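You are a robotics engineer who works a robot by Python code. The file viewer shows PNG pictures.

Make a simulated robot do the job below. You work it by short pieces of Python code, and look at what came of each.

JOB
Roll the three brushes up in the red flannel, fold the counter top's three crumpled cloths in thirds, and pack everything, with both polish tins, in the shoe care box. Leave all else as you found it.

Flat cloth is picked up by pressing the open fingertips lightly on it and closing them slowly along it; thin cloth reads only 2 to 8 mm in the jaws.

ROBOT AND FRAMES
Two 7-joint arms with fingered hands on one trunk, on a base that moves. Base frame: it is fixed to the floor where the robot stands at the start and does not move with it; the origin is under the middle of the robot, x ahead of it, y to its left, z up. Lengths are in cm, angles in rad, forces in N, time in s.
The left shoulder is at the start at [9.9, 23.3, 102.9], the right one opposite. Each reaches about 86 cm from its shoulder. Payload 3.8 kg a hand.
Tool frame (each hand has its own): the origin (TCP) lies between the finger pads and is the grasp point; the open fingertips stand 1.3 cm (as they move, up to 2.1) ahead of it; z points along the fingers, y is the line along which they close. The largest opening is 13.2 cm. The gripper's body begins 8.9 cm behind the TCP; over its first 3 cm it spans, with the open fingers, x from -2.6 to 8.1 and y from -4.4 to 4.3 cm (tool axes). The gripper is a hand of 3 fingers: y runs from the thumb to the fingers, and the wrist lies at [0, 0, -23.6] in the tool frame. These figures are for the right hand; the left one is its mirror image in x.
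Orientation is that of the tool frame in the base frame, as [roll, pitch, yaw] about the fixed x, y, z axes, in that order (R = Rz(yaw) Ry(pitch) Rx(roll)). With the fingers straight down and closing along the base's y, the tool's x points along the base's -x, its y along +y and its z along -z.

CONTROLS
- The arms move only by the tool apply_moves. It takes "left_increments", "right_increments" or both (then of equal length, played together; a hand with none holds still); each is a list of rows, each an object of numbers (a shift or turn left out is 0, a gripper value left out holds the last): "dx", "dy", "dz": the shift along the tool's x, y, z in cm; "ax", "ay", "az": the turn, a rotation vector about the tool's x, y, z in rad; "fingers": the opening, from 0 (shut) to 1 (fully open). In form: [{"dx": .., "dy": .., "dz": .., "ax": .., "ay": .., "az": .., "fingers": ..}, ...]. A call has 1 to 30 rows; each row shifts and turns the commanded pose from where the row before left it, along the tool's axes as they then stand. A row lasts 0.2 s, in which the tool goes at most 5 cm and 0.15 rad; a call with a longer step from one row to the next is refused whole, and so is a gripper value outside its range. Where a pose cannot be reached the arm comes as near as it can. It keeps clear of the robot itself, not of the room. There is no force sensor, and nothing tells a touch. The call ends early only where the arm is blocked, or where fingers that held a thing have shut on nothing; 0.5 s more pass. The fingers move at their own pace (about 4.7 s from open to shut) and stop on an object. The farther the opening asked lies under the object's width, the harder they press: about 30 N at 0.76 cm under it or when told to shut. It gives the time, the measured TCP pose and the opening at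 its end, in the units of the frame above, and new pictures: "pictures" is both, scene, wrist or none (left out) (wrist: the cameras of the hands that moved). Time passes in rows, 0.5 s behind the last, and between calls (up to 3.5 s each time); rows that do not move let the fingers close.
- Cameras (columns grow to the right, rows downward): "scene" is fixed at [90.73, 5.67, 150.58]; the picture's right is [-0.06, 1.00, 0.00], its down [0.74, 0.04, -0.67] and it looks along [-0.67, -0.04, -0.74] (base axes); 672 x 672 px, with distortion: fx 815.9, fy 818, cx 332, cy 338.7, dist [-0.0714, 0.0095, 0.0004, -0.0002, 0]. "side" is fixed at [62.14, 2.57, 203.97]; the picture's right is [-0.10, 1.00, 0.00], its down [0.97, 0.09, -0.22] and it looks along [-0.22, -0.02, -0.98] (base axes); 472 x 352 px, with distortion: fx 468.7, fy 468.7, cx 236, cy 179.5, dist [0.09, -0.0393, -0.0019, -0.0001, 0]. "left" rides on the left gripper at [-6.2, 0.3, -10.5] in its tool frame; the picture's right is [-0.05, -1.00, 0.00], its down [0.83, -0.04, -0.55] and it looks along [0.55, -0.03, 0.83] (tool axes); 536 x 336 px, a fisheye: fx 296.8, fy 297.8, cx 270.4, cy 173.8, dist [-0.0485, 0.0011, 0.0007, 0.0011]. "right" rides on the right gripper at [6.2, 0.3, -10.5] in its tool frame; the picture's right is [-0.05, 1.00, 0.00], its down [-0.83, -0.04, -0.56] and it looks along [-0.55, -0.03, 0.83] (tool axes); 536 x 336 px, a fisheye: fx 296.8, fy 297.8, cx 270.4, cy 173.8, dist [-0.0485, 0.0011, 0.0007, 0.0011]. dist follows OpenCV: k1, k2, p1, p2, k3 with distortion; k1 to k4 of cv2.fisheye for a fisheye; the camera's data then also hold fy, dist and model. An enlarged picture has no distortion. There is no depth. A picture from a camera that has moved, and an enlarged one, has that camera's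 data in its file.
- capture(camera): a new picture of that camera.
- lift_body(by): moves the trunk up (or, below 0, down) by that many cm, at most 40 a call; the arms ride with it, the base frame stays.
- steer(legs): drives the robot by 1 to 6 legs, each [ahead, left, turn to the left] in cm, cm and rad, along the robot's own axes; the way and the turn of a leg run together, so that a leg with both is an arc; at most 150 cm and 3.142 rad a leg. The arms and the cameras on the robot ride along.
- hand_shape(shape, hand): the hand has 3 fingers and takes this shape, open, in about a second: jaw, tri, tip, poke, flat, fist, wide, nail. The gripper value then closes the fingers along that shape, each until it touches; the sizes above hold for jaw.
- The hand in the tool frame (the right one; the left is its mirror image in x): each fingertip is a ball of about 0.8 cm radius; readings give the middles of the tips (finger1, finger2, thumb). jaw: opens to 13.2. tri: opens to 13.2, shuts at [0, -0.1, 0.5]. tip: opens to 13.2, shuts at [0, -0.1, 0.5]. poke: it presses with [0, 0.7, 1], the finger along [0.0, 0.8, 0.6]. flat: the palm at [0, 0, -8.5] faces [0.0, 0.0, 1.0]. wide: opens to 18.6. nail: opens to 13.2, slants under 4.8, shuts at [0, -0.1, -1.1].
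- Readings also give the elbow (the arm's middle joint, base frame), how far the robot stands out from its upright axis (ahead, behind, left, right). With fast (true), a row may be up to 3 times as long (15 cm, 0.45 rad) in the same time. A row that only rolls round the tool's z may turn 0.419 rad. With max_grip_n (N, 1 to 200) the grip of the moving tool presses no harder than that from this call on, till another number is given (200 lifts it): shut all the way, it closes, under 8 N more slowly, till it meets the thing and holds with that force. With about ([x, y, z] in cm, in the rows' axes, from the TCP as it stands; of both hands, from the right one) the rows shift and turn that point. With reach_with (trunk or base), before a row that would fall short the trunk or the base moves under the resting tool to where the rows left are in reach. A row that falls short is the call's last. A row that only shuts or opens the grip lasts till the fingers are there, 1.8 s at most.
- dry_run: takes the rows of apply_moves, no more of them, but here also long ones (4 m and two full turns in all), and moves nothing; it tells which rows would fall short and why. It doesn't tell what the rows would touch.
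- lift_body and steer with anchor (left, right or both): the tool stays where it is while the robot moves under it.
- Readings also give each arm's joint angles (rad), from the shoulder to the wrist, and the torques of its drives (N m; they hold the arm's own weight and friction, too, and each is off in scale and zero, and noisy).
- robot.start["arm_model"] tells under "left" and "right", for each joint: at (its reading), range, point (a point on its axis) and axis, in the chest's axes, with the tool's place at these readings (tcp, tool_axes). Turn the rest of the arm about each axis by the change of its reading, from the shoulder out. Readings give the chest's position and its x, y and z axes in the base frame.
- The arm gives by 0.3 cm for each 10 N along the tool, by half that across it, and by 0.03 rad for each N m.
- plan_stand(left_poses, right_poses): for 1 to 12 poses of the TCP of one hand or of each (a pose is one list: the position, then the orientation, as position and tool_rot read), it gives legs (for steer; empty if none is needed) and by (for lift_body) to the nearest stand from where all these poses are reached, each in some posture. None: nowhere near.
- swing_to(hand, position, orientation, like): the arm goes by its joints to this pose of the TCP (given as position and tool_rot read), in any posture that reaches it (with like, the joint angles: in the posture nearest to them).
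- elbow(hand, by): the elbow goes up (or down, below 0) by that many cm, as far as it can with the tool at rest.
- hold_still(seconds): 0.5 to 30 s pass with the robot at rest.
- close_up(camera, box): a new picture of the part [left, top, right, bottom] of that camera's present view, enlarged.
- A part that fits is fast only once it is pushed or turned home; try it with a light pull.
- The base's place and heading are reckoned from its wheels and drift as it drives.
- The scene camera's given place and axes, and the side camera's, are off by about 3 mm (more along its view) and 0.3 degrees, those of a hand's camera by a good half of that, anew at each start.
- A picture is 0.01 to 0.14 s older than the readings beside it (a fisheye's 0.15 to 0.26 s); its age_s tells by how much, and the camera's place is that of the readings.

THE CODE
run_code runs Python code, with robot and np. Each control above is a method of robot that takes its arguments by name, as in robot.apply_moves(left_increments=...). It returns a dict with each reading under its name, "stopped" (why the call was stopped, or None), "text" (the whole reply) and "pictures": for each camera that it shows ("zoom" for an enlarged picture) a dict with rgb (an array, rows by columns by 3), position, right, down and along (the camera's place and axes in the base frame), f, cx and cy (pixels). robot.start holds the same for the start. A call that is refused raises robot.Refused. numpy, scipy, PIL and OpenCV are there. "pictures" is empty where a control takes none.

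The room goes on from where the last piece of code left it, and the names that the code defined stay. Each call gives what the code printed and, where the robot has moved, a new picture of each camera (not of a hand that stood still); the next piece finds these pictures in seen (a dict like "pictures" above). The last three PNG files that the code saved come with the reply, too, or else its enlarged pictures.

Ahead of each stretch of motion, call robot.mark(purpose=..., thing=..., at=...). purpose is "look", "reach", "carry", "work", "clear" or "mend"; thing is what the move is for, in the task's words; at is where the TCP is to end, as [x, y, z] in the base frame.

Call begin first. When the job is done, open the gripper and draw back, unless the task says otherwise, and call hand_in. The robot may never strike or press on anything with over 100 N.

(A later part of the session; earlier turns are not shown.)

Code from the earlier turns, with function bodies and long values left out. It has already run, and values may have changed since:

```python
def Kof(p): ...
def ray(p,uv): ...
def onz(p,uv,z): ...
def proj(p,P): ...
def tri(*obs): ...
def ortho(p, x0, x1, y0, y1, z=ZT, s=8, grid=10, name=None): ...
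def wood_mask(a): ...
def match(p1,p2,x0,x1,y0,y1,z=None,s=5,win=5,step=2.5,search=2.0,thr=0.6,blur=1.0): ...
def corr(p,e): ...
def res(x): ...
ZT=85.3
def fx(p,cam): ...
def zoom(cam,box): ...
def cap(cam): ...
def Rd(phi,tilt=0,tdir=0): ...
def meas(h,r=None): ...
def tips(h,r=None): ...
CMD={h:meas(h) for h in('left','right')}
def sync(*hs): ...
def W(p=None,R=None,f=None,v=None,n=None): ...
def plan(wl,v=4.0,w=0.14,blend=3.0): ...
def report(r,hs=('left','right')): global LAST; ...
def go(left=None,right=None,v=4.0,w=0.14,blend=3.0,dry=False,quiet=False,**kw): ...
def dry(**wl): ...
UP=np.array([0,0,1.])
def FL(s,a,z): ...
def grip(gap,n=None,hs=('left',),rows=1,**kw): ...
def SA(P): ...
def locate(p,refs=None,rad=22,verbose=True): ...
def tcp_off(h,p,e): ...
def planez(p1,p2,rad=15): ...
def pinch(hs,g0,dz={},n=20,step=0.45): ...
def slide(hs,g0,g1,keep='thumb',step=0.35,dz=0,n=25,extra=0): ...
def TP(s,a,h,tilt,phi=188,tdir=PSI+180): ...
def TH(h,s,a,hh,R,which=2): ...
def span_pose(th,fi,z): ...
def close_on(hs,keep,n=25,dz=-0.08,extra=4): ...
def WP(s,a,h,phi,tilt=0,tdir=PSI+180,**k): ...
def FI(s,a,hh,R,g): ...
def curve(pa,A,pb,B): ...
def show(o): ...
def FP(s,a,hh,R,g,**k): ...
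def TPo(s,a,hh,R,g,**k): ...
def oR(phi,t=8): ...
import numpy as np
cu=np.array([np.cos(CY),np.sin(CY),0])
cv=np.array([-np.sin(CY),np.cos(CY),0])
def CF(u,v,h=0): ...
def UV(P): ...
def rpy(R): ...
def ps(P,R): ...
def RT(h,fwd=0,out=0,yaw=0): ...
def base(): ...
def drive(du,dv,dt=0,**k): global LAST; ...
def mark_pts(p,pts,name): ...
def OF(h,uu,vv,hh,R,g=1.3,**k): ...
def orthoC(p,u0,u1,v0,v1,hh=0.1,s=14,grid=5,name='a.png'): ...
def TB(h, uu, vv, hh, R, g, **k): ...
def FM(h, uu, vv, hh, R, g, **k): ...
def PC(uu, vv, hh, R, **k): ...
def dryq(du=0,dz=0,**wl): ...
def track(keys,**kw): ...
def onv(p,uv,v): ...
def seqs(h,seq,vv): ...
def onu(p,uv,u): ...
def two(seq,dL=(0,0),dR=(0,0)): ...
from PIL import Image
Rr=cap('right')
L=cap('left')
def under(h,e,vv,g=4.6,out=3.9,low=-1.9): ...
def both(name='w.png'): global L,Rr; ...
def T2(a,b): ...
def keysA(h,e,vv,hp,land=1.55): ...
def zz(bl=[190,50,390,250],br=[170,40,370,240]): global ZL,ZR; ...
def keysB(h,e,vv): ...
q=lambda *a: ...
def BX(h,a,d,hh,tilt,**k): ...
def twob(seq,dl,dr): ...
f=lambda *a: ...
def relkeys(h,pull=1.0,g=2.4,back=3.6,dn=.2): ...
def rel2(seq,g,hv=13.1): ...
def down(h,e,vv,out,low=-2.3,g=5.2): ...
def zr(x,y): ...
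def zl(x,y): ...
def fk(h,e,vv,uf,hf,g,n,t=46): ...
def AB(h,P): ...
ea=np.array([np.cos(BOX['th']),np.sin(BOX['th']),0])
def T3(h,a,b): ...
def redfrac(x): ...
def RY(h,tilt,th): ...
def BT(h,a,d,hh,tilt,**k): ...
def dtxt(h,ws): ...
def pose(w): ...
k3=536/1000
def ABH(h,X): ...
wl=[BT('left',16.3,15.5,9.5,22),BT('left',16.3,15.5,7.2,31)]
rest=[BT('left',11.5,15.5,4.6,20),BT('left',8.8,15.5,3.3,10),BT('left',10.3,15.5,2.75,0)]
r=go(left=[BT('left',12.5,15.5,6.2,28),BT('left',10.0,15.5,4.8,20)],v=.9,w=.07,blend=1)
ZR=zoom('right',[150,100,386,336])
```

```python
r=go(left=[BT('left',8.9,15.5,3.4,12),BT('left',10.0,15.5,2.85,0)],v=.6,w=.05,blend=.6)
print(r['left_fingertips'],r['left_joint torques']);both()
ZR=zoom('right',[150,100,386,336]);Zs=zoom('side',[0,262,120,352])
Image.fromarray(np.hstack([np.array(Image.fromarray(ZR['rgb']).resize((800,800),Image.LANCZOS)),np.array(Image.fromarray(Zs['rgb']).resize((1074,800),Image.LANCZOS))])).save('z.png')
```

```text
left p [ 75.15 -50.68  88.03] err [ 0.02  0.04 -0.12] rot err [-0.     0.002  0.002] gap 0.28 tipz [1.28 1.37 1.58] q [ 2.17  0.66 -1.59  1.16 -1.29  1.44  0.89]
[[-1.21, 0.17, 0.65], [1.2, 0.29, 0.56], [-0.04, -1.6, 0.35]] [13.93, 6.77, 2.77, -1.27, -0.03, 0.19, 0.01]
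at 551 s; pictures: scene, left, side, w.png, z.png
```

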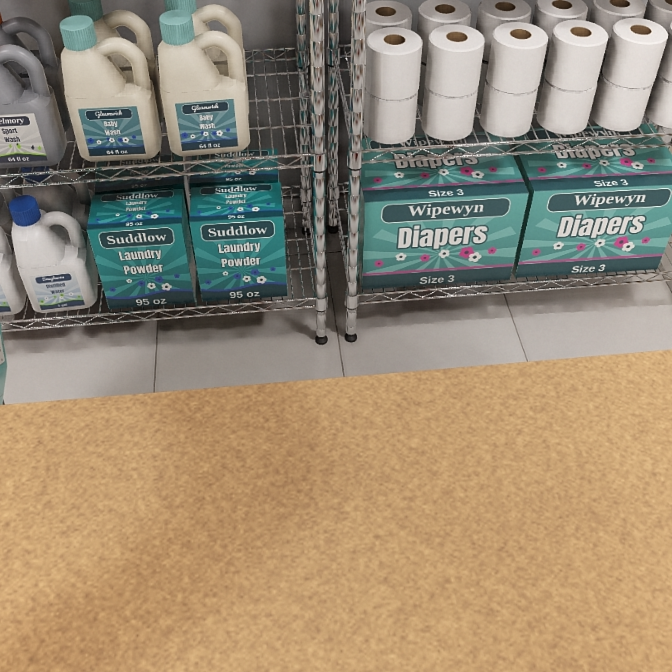

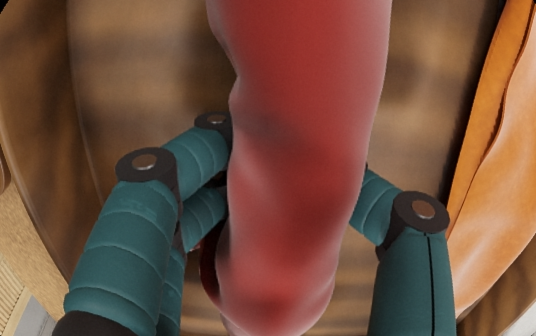

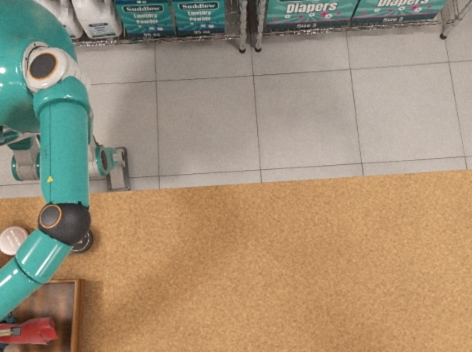

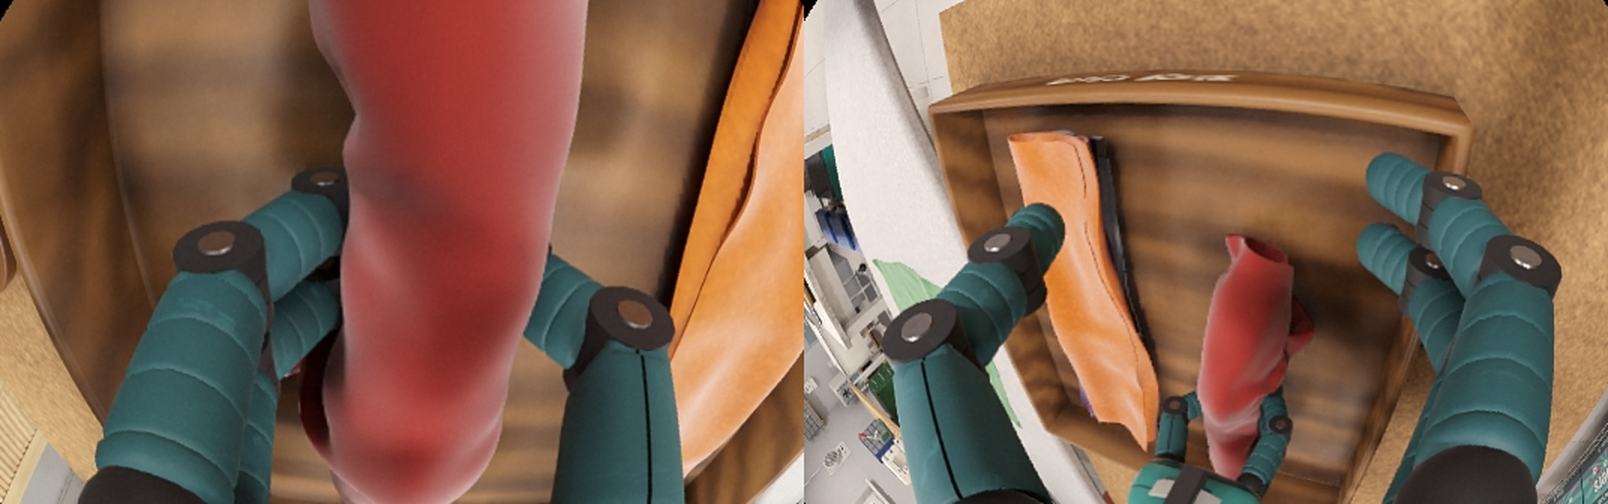

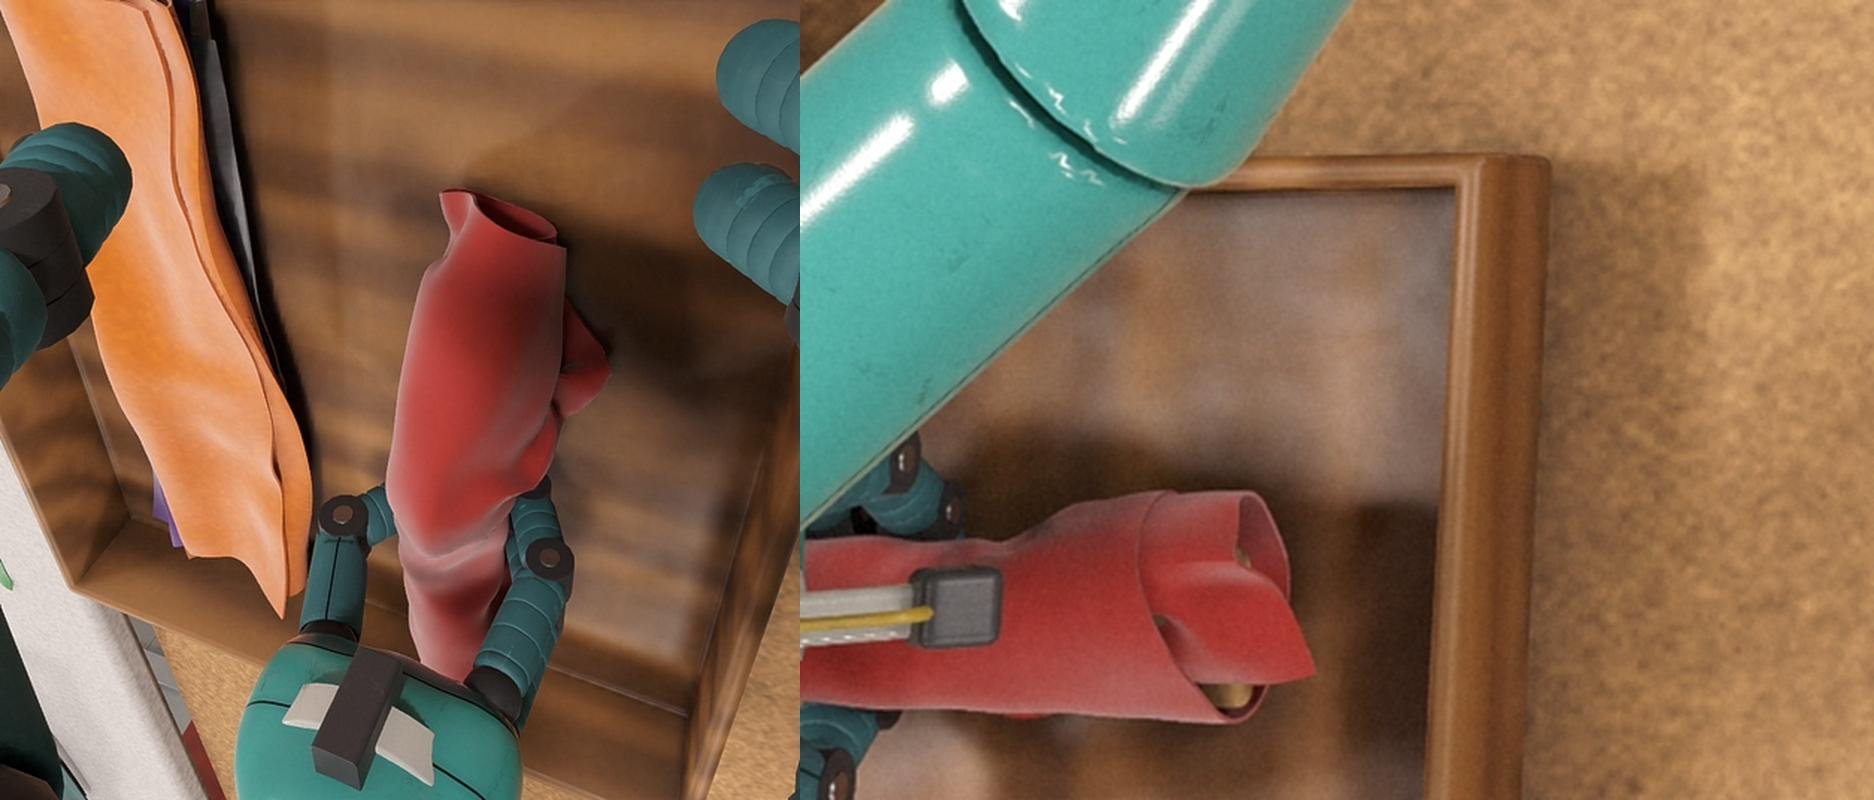

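```python
robot.mark(purpose='clear',thing='flannel roll with the brushes',at=BT('left',10.3,15.5,12,0)['p'].tolist())
p,R=CMD['left'];N=14;rows=[]
d=R.T@((.6*ea[0]*cu+.6*ea[1]*cv)/N)
for i in range(1,N+1): rows.append(dict(dx=float(d[0]),dy=float(d[1]),dz=float(d[2]),fingers=float((0.9+(6.8-.9)*i/N)/13.2)))
r=robot.apply_moves(left_increments=rows);CMD['left']=(p+N*R@d,R);report(r,['left']);print(r['stopped'],r['left_fingertips'])
both()
ZR=zoom('right',[150,100,386,336]);Zs=zoom('side',[0,262,120,352])
Image.fromarray(np.hstack([np.array(Image.fromarray(ZR['rgb']).resize((800,800),Image.LANCZOS)),np.array(Image.fromarray(Zs['rgb']).resize((1074,800),Image.LANCZOS))])).save('z.png')
```

```text
left p [ 75.66 -50.7   88.05] err [-0.06 -0.04 -0.1 ] rot err [-0.     0.     0.002] gap 6.7 tipz [1.37 1.51 1.48] q [ 2.17  0.65 -1.59  1.13 -1.29  1.44  0.87]
None [[-1.08, 4.24, 0.58], [1.16, 4.06, 0.44], [-0.02, -4.25, 0.47]]
at 556 s; pictures: scene, left, side, w.png, z.png
```

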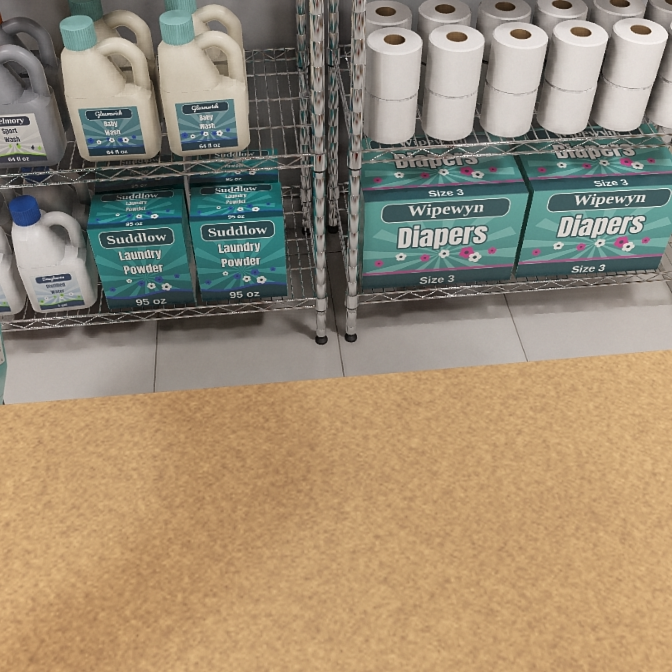

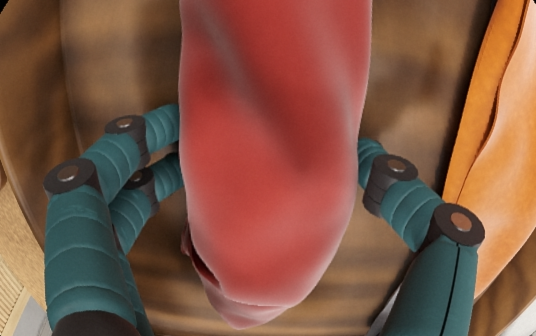

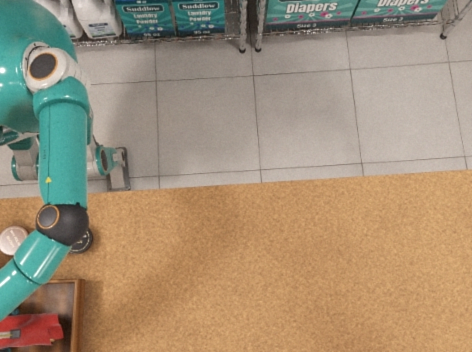

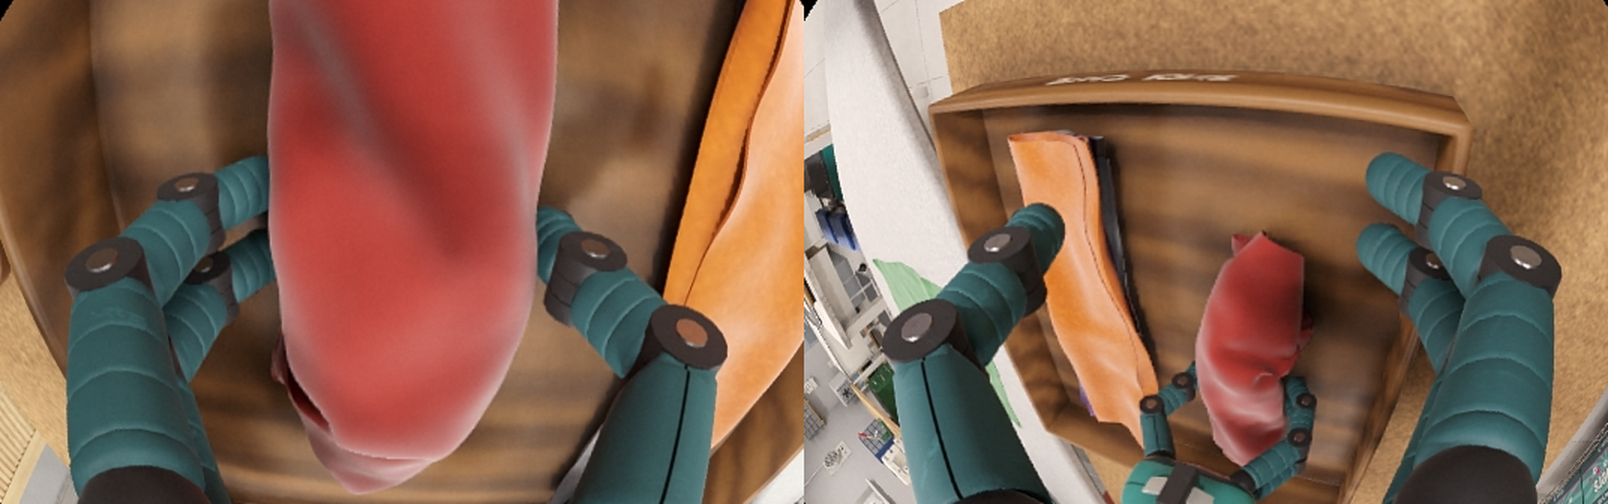

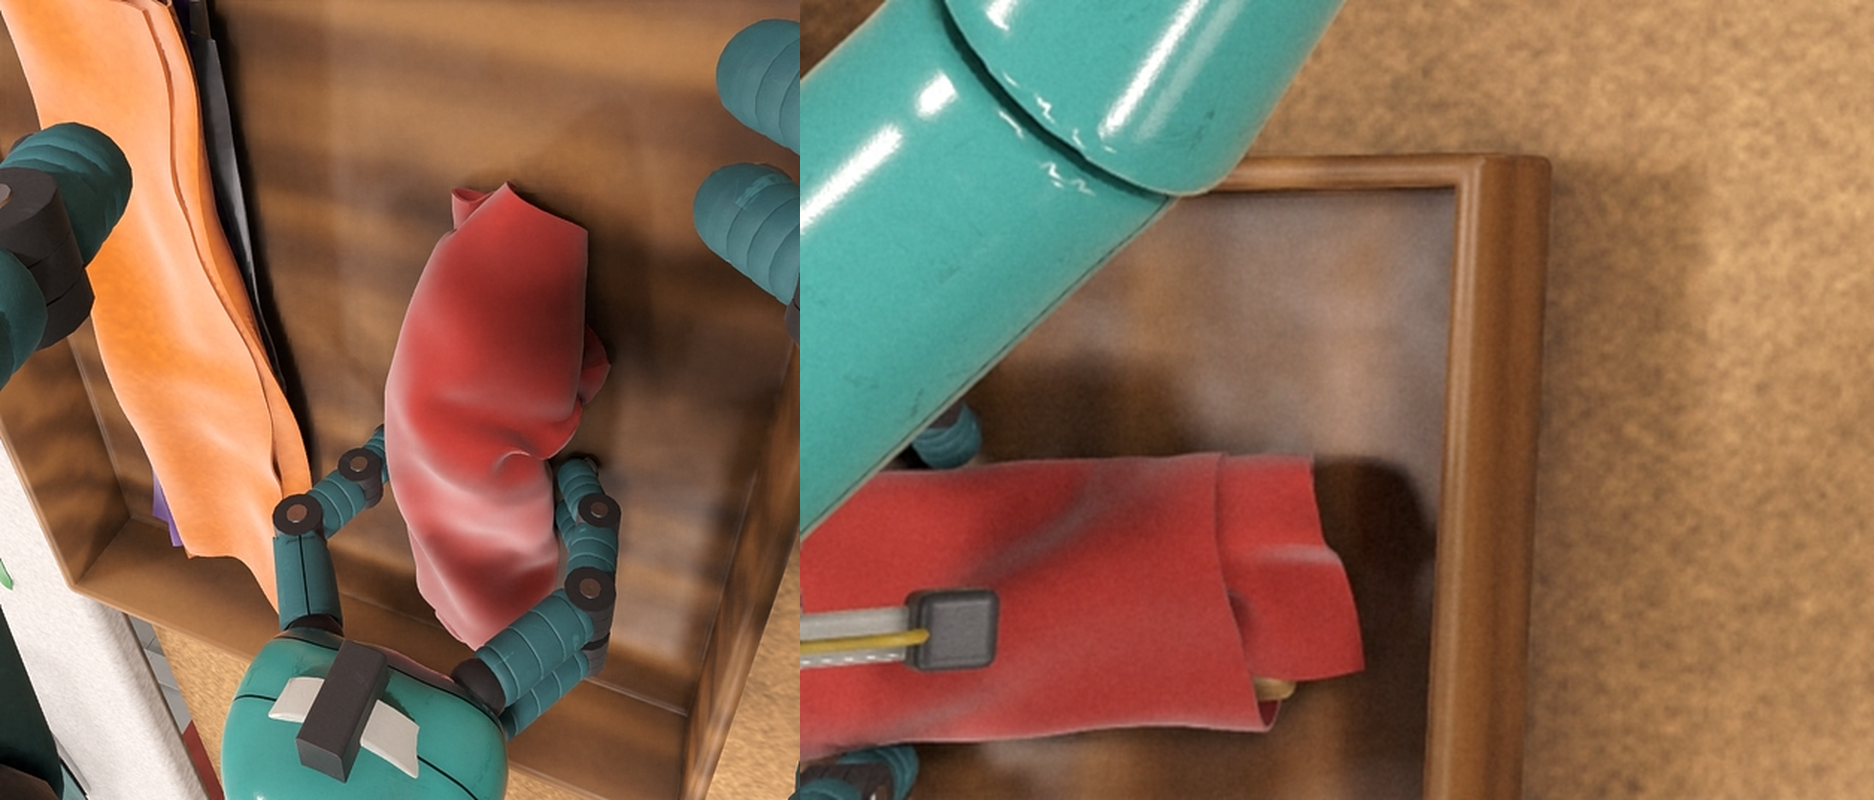

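```python
w1=[BT('left',10.3,15.5,3.2,0,f=8.6,n=4),BT('left',10.3,15.5,7,0,v=1.0)]
wl=[BT('left',8.5,13,11.5,0,f=9.6),W(CF(10.6,-41.6,10),RY('left',0,-.04))]
wr=[W(CF(22,-74,14),RY('right',16,-.06),f=9.6),W(CF(9.2,-57.8,10),RY('right',0,-.04))]
if dryq(left=w1+wl+[W(CF(10.6,-41.6,2),RY('left',0,-.04))],right=[W(*CMD['right'])]*2+wr+[W(CF(9.2,-57.8,2),RY('right',0,-.04))]):
    r=go(left=w1,blend=.3,quiet=True)
    ZRroll=zoom('right',[150,100,386,336]);Rroll=cap('right')
    robot.mark(purpose='reach',thing='polish tins',at=CF(10.6,-41.6,1.9).tolist())
    r=go(left=wl,right=wr,v=2.8,w=.1)
    both()
    orthoC(L,0,22,-52,-32,2.4,s=30,name='a.png');orthoC(Rr,0,22,-68,-48,2.4,s=30,name='b.png')
    A=np.hstack([np.array(Image.open('b.png')),np.array(Image.open('a.png'))]);Image.fromarray(A).save('a.png')
    Zs=zoom('side',[0,262,120,352])
    Image.fromarray(np.hstack([np.array(Image.fromarray(ZRroll['rgb']).resize((800,800),Image.LANCZOS)),np.array(Image.fromarray(Zs['rgb']).resize((1074,800),Image.LANCZOS))])).save('b.png')
```

```text
ok
left p [ 53.43 -39.58  95.28] err [-0.05 -0.06 -0.02] rot err [ 0.    -0.002  0.005] gap 9.42 tipz [8.59 8.62 8.72] q [ 2.31  1.39 -1.53  2.2  -1.2   1.47  1.25]
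right p [ 54.55 -55.65  95.29] err [ 0.    0.09 -0.01] rot err [-0.004 -0.002 -0.005] gap 9.42 tipz [8.76 8.57 8.76] q [ 2.11  0.68 -1.14  1.9   1.78 -1.72 -1.4 ]
at 561 s; pictures: scene, right, left, side, w.png, a.png, b.png
```

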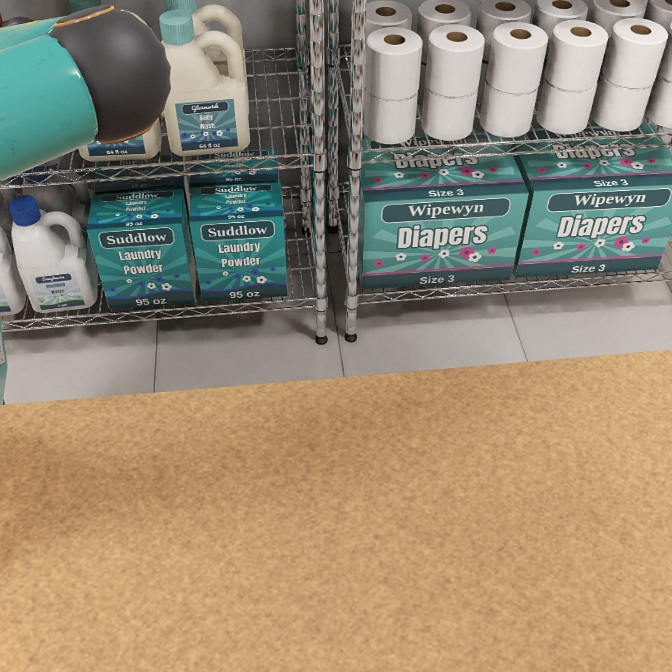

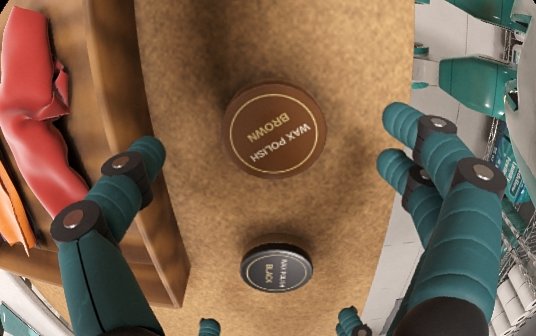

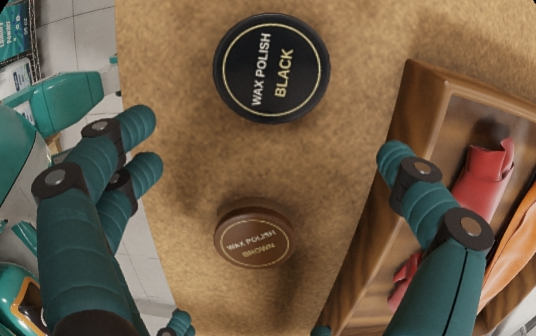

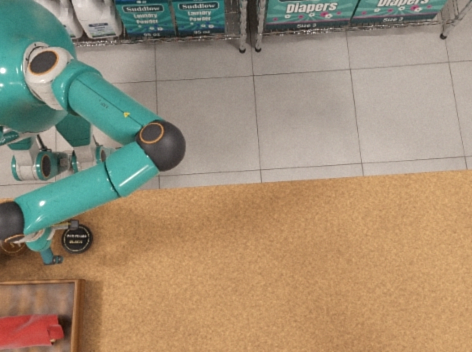

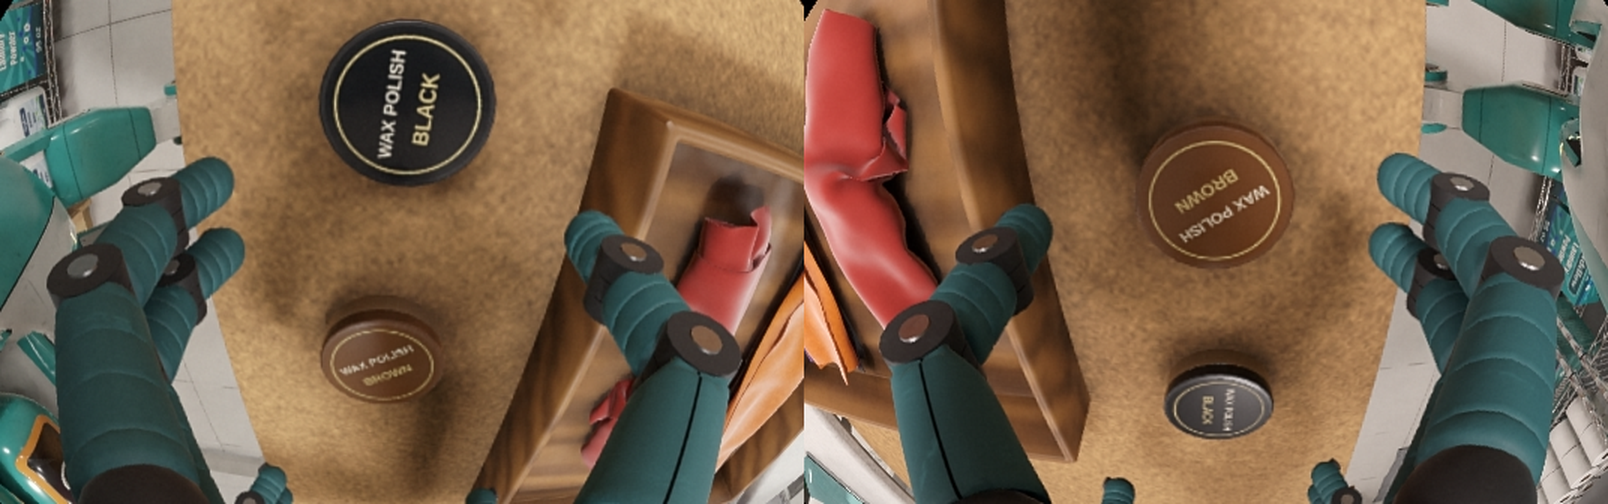

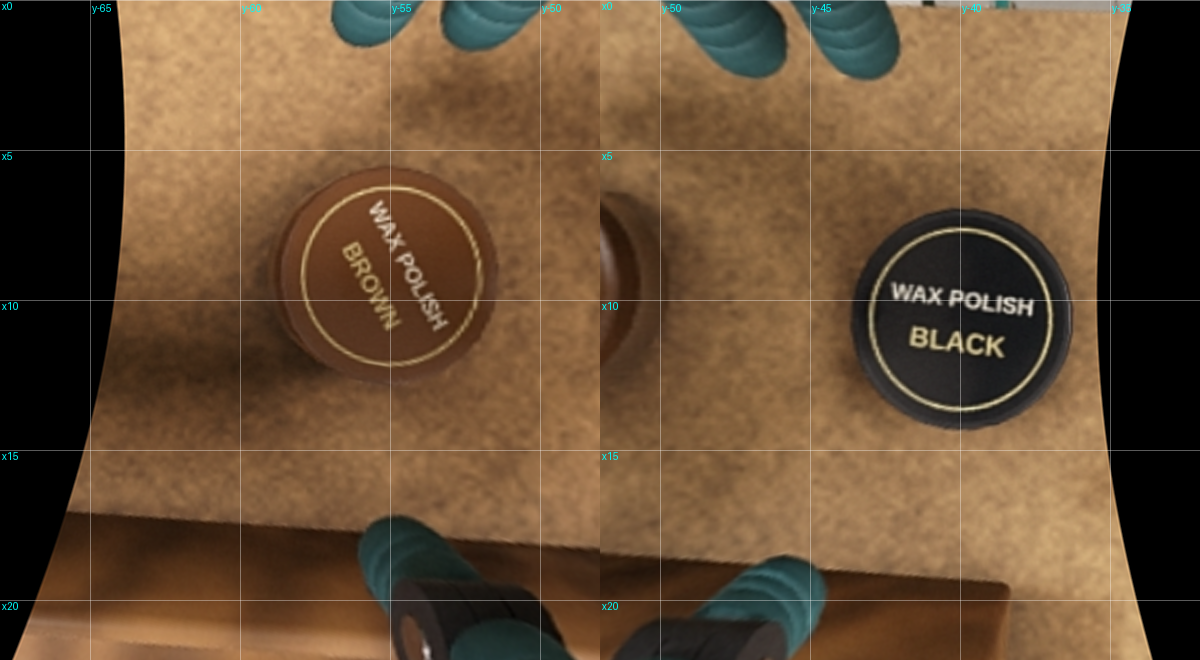

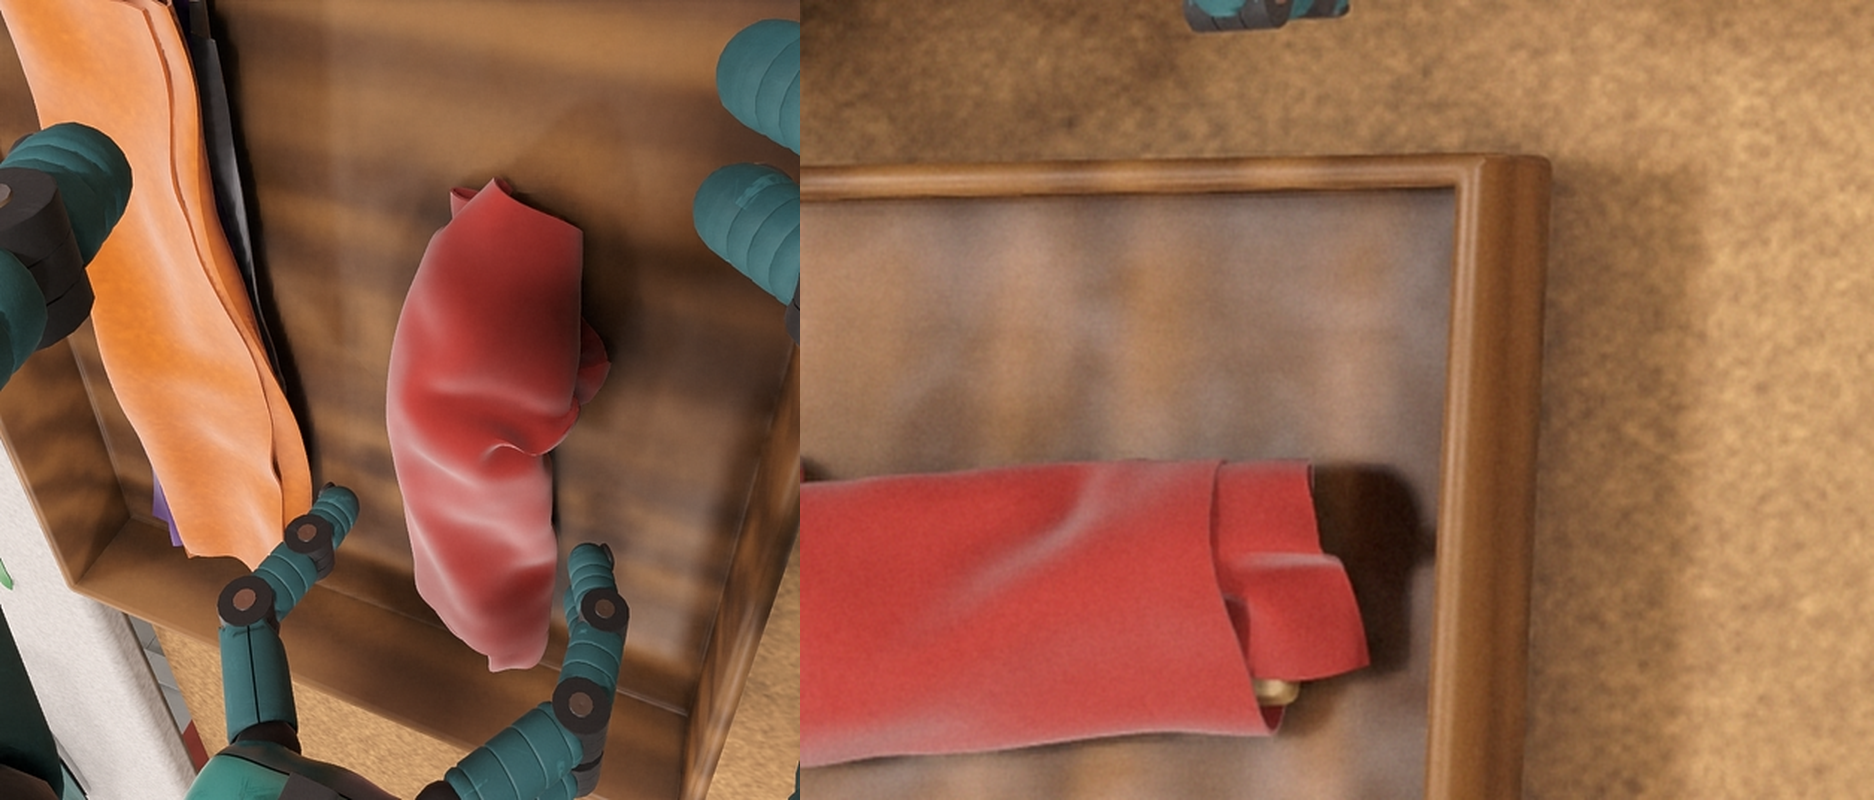

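```python
print('black top',T2((L,f(408,103)),(Rr,f(1219-804,406))),'brown top',T2((L,f(384,364)),(Rr,f(1215-804,199))))
orthoC(Rroll,14,46,-84,-40,1.8,s=22,name='a.png')
print('right wall top inner',[AB('right',onz(Rroll,f(x-804,y),ZT+6)) for x,y in [(1445,135),(1200,107),(1000,107)]])
print('right wall floor',[AB('right',onz(Rroll,f(x-804,y),ZT+.7)) for x,y in [(1400,128),(1200,110),(1000,110)]])
print('near wall top inner',[AB('right',onz(Rroll,f(x-804,y),ZT+6)) for x,y in [(1450,140),(1408,330),(1350,480)]])
print('roll',[AB('right',onz(ZRroll,[x*536/800,y*536/800],ZT+z)) for x,y,z in [(497,180,2),(452,190,1),(582,230,2.5),(580,330,2),(610,365,1),(555,520,2),(555,600,2)]])
```

```text
black top ([10.47, -39.92, 1.99], [0.24, 0.24]) brown top ([9.36, -55.1, 2.24], [0.23, 0.23])
right wall top inner [[0.03, -1.88], [11.17, -1.83], [24.97, -2.01]]
right wall floor [[1.82, -0.4], [13.54, -0.21], [31.33, -0.37]]
near wall top inner [[-0.22, -1.71], [-0.29, 8.83], [-0.23, 25.72]]
roll [[9.61, 6.75], [11.57, 8.04], [6.62, 7.79], [6.49, 12.31], [5.43, 14.53], [6.82, 22.98], [6.52, 28.67]]
at 561 s; pictures: a.png
```

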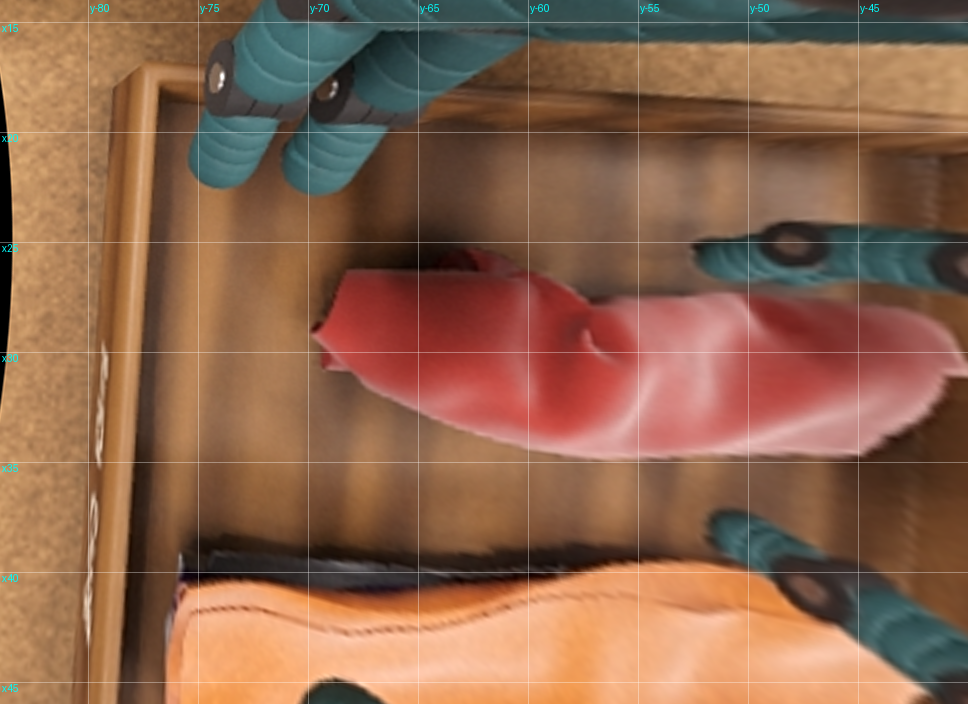

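```python
Rt=RY('right',0,-.05)
wr=[W(CF(9.25,-55.05,5.5),Rt),W(CF(9.25,-55.05,1.75),Rt)]
wl=[W(CF(11,-34,13),RY('left',3,-.04)),W(CF(11,-24,16),RY('left',8,-.04))]
R2=RY('right',0,-.063+np.pi/2);R3=RY('right',0,-.063-np.pi/2)
p2=BT('right',15.8,6.6,2.55,0)['p']
for Rx in (R2,R3):
    dryq(right=[BT('right',8.8,2.5,10,0),W(CF(10.5,-39.9,9),Rx),W(CF(10.5,-39.9,1.75),Rx),W(p2+8*UP,Rx),W(p2,Rx)])
if dryq(left=wl,right=wr):
    robot.mark(purpose='reach',thing='brown polish tin',at=wr[-1]['p'].tolist())
    r=go(left=wl,right=wr,v=2.6,blend=2)
    print(UV(tips('right')))
    both()
```

```text
['right hand would fall short: row 2, 3, 4, 5 (row 2: the arm would meet the other arm; short by 9.2 cm and 0.367 rad; another posture of the arm reaches the last pose; wit']
['right hand would fall short: row 2, 3, 4 (row 2: the arm would meet the other arm; short by 9.2 cm and 0.367 rad; another posture of the arm reaches the last pose; with r']
ok
left p [ 51.11 -22.11 101.24] err [-0.1  -0.05 -0.06] rot err [-0.003  0.005  0.005] gap 9.42 tipz [13.81 13.85 15.43] q [ 2.28  1.92 -1.43  2.14 -1.23  1.64  0.72]
right p [ 54.18 -52.95  87.01] err [ 0.    0.06 -0.04] rot err [-0.     0.001  0.003] gap 9.42 tipz [0.48 0.3  0.47] q [ 2.    0.57 -1.26  1.87  1.61 -1.6  -1.37]
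[[  3.72 -55.93   1.28]
 [  3.78 -53.48   1.1 ]
 [ 14.98 -55.37   1.27]]
at 563 s; pictures: scene, right, left, side, w.png
```

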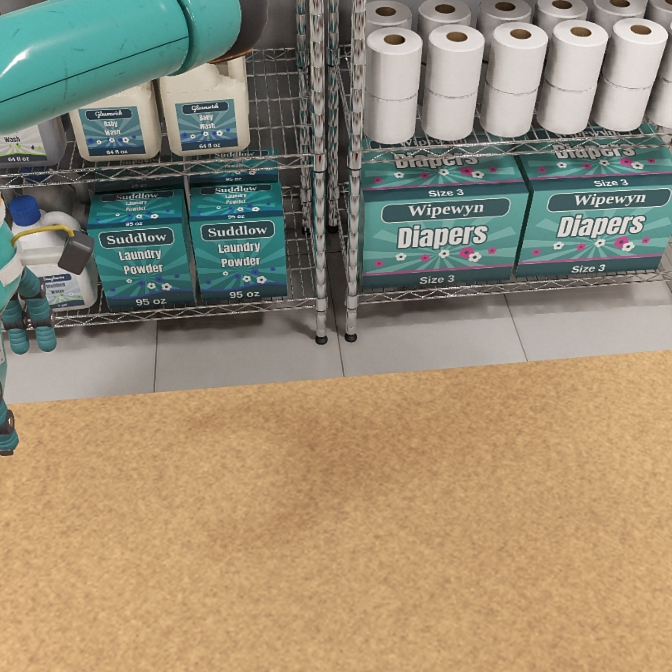

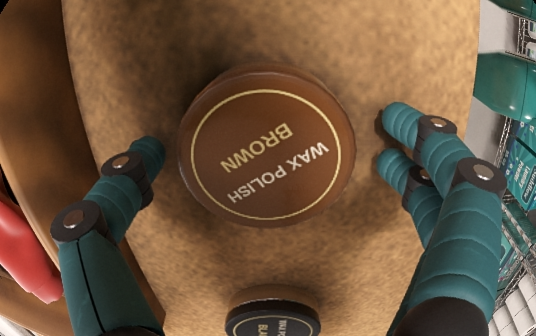

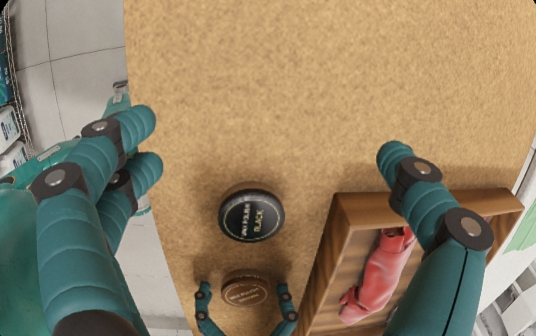

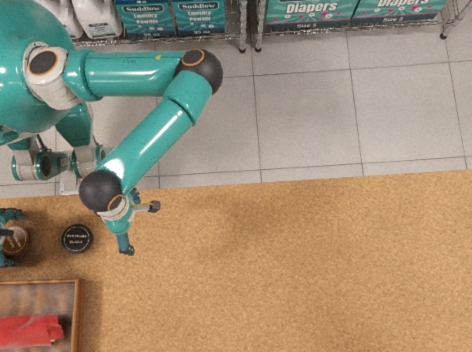

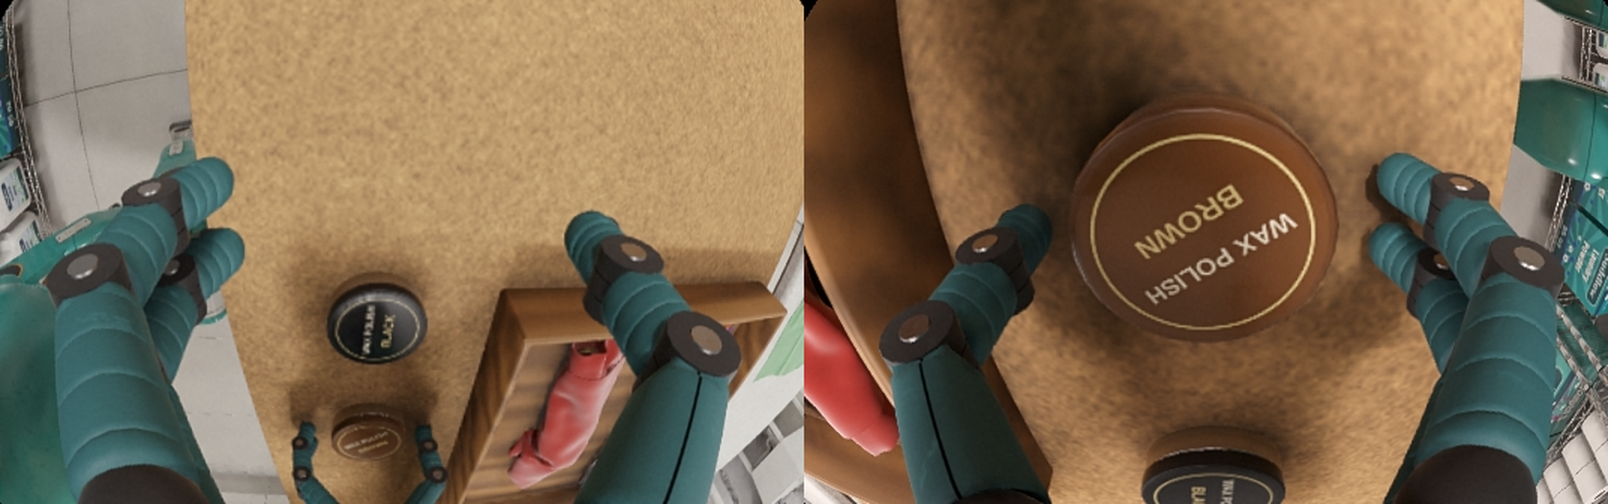

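```python
r=robot.apply_moves(right_increments=[{'fingers':0},{}],max_grip_n=12);report(r,['right']);print(r['right_fingertips'])
wr=[W(CF(9.25,-55.3,9.8),Rt),BT('right',8.8,2.5,10.2,0),BT('right',8.8,2.5,8.4,0)]
if 6<r['right_finger_gap']<8 and dryq(right=wr+[BT('right',8.8,2.5,2.5,0)]):
    robot.mark(purpose='carry',thing='brown polish tin',at=BT('right',8.8,2.5,2.5,0)['p'].tolist())
    r=go(right=wr,v=2.6,blend=2.5);print(r['right_fingertips'])
    both();orthoC(Rr,14,44,-84,-60,6,s=24,name='a.png')
```

```text
right p [ 54.16 -52.94  87.01] err [-0.02  0.07 -0.04] rot err [-0.     0.001  0.003] gap 6.48 tipz [0.41 0.37 0.48] q [ 2.    0.57 -1.26  1.87  1.61 -1.6  -1.37]
[[1.18, 3.78, 0.5], [-1.24, 3.89, 0.54], [-0.02, -4.4, 0.43]]
ok
right p [ 75.5  -68.99  93.6 ] err [ 0.02 -0.01 -0.1 ] rot err [ 0.005  0.    -0.   ] gap 6.48 tipz [6.99 6.96 7.07] q [ 1.98  0.93 -1.16  1.42  1.65 -1.73 -2.15]
[[1.18, 3.78, 0.5], [-1.24, 3.89, 0.54], [-0.02, -4.4, 0.43]]
at 568 s; pictures: scene, right, side, w.png, a.png
```

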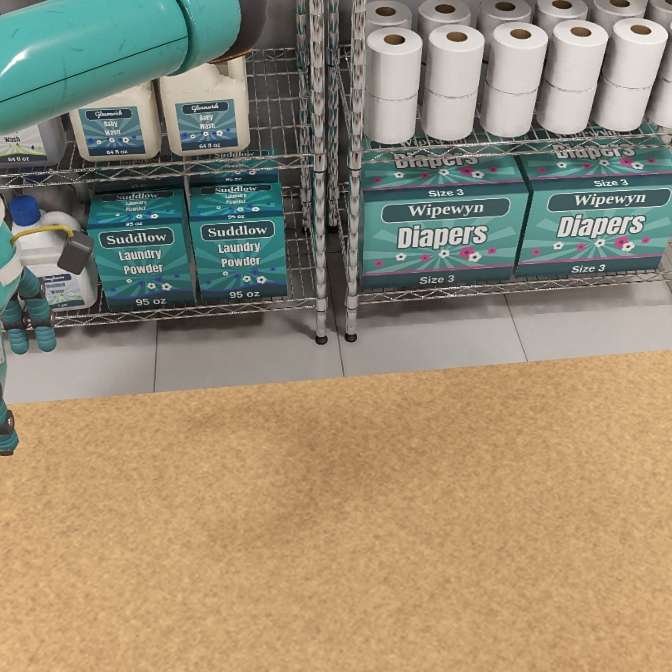

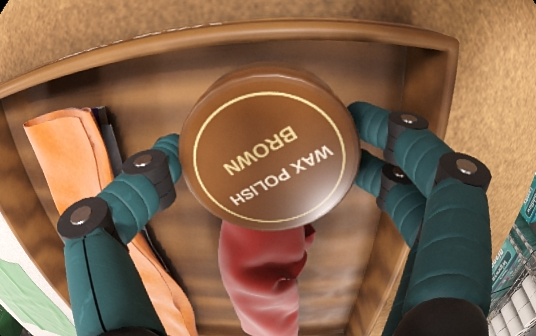

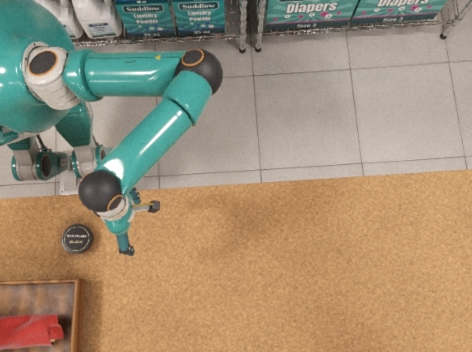

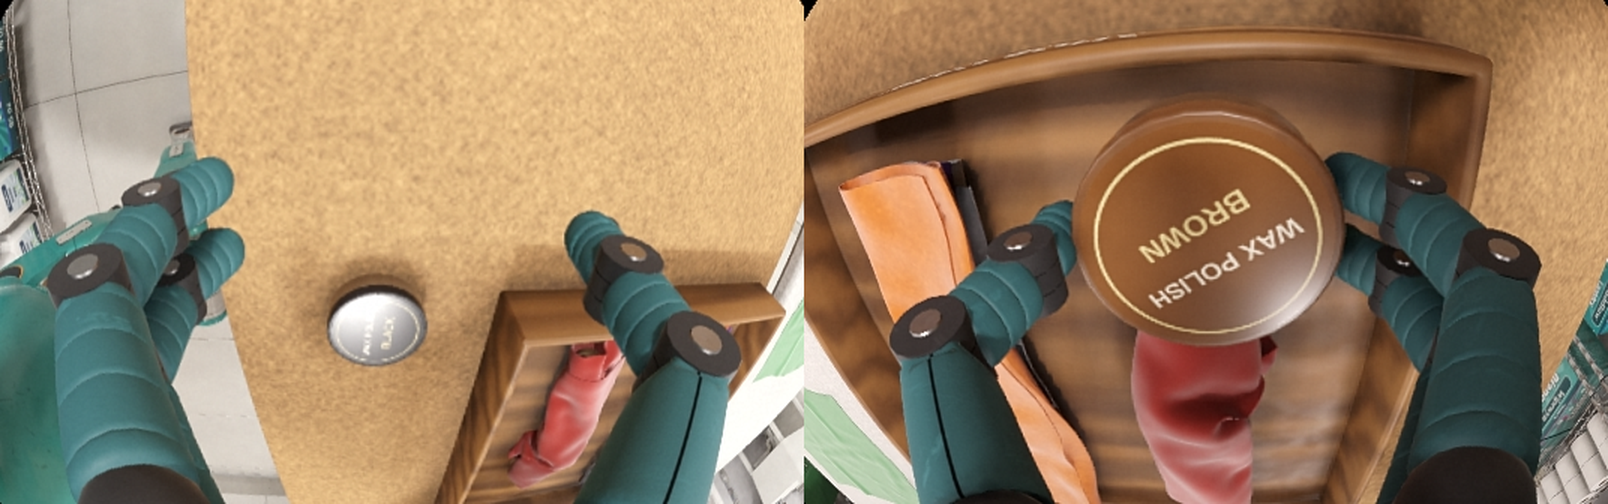

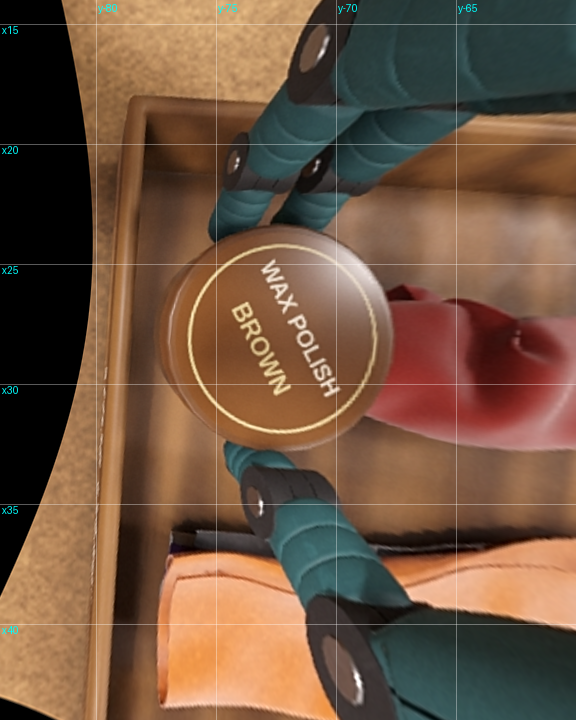

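```python
r=go(right=[BT('right',8.8,2.3,3.6,0),BT('right',8.8,2.3,2.6,0,v=.5)],v=1.6,blend=0)
robot.mark(purpose='clear',thing='brown polish tin',at=BT('right',8.8,2.3,10,0)['p'].tolist())
r=robot.apply_moves(right_increments=[{'fingers':8.3/13.2}]);report(r,['right'])
both()
for Rx in (R2,R3):
    dryq(right=[BT('right',8.8,2.5,10,0),W(CF(10.5,-39.9,9),Rx),W(CF(10.5,-39.9,1.75),Rx),W(p2+8*UP,Rx),W(p2,Rx)])
```

```text
right p [ 75.52 -69.17  87.73] err [ 0.02  0.01 -0.17] rot err [ 0.003 -0.001 -0.002] gap 6.48 tipz [1.12 1.09 1.21] q [ 1.87  0.92 -1.18  1.46  1.58 -1.64 -2.14]
right p [ 75.51 -69.17  87.82] err [ 0.01  0.01 -0.08] rot err [ 0.005 -0.001 -0.002] gap 8.21 tipz [1.17 1.19 1.42] q [ 1.87  0.93 -1.18  1.46  1.58 -1.64 -2.14]
['right hand would fall short: row 2, 3, 4, 5 (row 2: joint 7 at its end (1 is at the shoulder); short by 1.7 cm and 0.07 rad; another posture of the arm reaches the last p']
ok
at 571 s; pictures: scene, right, side, w.png
```

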